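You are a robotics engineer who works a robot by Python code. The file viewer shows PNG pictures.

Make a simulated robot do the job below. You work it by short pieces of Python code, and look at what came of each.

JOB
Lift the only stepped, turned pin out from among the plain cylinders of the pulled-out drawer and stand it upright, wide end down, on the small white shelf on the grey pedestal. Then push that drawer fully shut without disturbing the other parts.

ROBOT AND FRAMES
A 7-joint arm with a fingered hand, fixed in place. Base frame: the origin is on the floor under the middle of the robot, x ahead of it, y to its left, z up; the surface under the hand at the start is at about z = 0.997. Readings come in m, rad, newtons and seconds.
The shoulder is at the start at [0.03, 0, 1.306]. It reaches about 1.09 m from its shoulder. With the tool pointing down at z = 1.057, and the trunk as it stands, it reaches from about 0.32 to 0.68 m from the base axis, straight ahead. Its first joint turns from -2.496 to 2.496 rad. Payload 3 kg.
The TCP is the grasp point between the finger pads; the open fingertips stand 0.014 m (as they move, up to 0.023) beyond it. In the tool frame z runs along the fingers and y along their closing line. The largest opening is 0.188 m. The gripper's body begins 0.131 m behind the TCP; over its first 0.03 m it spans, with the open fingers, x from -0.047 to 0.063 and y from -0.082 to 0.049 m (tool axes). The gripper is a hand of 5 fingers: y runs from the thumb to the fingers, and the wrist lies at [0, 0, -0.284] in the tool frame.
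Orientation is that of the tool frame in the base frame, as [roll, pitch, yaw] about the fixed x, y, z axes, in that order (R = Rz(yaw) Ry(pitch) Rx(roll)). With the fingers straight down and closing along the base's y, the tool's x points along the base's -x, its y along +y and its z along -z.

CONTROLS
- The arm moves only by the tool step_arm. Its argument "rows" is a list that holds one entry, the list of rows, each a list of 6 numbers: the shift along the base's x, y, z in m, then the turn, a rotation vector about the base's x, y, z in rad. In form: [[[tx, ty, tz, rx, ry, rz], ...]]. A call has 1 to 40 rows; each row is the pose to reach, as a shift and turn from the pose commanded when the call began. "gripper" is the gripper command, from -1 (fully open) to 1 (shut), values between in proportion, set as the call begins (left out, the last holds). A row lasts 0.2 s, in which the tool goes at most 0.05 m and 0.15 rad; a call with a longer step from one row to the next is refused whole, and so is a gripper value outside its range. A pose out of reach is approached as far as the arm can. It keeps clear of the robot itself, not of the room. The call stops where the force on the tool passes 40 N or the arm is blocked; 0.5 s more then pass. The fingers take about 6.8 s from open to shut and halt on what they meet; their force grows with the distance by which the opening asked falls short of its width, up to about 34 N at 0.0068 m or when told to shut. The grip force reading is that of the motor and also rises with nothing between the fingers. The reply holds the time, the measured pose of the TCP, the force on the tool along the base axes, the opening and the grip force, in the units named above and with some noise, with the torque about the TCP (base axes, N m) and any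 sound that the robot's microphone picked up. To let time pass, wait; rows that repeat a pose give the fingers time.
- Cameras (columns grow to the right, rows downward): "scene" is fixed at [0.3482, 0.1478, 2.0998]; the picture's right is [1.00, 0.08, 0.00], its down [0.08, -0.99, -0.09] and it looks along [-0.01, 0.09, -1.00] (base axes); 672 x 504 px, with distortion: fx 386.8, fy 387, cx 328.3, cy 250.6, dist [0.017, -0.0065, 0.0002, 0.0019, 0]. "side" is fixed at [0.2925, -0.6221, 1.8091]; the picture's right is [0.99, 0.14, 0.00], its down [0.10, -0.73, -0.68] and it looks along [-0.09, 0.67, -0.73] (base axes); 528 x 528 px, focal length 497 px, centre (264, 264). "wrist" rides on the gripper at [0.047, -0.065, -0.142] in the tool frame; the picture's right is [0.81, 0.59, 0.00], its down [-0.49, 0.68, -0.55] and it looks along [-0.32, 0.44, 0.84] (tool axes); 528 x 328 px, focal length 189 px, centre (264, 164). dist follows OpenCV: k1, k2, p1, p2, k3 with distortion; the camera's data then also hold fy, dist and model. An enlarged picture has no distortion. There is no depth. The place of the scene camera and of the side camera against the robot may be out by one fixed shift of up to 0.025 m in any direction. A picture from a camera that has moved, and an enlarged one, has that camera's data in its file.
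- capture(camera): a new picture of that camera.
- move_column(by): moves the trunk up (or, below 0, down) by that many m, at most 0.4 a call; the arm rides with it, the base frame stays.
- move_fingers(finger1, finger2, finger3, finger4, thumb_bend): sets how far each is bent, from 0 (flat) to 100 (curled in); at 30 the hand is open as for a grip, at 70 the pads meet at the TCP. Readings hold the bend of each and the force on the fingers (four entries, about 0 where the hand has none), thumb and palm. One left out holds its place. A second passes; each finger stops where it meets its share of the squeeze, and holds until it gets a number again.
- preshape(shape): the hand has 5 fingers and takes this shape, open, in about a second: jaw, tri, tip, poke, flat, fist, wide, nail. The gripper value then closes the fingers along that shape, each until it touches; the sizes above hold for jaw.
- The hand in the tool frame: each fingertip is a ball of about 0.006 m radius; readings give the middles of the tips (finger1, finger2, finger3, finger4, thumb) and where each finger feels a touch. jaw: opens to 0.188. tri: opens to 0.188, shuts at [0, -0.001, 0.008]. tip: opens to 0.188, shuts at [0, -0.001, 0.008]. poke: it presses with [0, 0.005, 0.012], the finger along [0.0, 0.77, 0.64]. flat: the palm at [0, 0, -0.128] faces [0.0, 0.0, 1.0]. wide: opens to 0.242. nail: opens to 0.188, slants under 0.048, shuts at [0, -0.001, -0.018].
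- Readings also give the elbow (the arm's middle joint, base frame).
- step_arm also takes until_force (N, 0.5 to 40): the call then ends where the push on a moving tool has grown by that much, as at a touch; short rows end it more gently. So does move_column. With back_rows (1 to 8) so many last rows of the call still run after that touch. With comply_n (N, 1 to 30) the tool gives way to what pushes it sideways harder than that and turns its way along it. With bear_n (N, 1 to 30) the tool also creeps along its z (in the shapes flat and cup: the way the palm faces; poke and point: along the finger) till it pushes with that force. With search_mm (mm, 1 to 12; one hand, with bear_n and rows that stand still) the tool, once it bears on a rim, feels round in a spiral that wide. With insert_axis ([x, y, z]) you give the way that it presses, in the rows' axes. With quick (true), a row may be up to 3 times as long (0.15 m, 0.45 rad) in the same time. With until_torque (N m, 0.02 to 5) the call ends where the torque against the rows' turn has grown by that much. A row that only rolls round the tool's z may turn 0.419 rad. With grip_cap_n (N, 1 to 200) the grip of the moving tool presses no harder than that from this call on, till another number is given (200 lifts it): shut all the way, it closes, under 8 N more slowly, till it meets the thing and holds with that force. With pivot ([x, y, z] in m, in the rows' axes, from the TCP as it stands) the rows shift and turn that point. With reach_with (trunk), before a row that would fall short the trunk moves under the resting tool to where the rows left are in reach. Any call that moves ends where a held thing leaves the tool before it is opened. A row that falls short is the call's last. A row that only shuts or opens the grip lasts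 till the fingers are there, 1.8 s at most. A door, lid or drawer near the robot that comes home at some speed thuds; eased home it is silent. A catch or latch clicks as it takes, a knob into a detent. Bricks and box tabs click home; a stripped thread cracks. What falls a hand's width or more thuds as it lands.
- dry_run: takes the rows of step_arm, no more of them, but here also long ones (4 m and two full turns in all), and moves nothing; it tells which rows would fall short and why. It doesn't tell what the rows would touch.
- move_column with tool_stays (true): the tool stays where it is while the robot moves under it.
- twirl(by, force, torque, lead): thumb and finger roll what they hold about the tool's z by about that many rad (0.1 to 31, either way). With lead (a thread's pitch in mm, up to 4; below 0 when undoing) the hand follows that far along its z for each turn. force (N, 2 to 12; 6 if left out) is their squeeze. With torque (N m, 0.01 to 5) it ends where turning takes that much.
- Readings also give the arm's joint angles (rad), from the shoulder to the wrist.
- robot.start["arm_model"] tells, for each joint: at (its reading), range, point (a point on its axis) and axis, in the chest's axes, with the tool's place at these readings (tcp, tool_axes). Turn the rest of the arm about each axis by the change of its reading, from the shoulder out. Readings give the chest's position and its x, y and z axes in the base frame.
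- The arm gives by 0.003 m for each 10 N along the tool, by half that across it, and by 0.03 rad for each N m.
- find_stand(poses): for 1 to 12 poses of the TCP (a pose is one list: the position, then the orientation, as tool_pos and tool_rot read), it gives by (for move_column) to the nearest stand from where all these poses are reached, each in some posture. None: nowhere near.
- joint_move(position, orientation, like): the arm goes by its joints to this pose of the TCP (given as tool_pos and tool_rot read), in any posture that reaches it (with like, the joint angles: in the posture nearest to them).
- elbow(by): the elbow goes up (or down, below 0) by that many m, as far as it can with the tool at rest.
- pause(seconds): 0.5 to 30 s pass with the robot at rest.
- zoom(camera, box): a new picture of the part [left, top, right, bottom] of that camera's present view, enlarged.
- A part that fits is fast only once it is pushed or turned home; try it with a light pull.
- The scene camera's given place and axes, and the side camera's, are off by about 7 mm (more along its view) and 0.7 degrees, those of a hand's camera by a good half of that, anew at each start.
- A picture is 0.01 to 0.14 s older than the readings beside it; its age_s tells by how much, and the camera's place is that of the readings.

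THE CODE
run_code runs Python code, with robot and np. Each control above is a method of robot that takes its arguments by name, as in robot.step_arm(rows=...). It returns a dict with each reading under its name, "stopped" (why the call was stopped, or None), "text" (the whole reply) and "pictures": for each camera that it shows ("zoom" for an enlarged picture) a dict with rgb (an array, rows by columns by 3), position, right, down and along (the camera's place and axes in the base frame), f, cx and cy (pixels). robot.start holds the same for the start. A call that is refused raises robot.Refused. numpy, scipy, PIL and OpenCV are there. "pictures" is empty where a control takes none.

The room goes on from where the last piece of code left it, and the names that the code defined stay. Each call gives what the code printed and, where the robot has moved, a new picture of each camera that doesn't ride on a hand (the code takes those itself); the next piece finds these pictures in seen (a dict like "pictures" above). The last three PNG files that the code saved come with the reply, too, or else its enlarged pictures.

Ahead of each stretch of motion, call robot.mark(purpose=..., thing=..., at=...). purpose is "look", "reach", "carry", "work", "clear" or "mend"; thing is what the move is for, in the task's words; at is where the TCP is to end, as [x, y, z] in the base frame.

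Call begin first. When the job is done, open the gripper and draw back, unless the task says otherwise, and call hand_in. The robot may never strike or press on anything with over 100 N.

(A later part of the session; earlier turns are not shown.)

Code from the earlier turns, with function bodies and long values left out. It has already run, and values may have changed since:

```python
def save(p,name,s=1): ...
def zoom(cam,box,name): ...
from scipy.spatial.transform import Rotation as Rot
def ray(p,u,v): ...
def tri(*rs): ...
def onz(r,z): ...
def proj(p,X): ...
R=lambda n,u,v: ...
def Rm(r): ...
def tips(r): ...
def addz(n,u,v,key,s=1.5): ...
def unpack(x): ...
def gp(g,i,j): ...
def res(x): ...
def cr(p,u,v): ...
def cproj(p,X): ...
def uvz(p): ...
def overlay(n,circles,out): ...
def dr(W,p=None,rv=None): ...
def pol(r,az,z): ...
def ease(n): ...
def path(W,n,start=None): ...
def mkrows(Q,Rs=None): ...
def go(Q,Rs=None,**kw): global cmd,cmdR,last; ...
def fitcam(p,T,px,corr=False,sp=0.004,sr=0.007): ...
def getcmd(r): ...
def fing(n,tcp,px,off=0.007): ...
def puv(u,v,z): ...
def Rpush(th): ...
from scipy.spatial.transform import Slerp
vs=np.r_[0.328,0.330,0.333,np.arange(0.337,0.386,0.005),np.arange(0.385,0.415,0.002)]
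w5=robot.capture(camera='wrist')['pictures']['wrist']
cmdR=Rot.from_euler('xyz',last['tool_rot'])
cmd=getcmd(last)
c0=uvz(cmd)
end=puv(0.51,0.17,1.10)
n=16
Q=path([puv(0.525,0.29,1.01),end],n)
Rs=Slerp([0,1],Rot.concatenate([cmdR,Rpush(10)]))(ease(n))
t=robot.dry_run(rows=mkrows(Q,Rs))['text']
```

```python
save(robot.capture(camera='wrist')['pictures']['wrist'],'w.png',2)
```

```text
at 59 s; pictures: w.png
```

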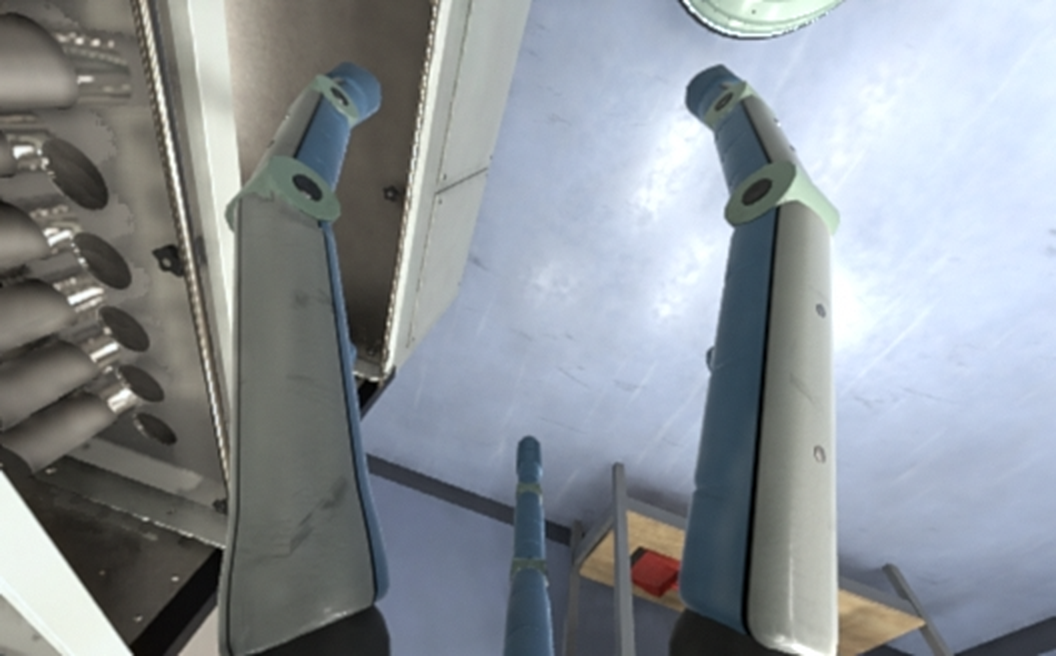

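Request:
hand_in()

```text
Handed in.
```

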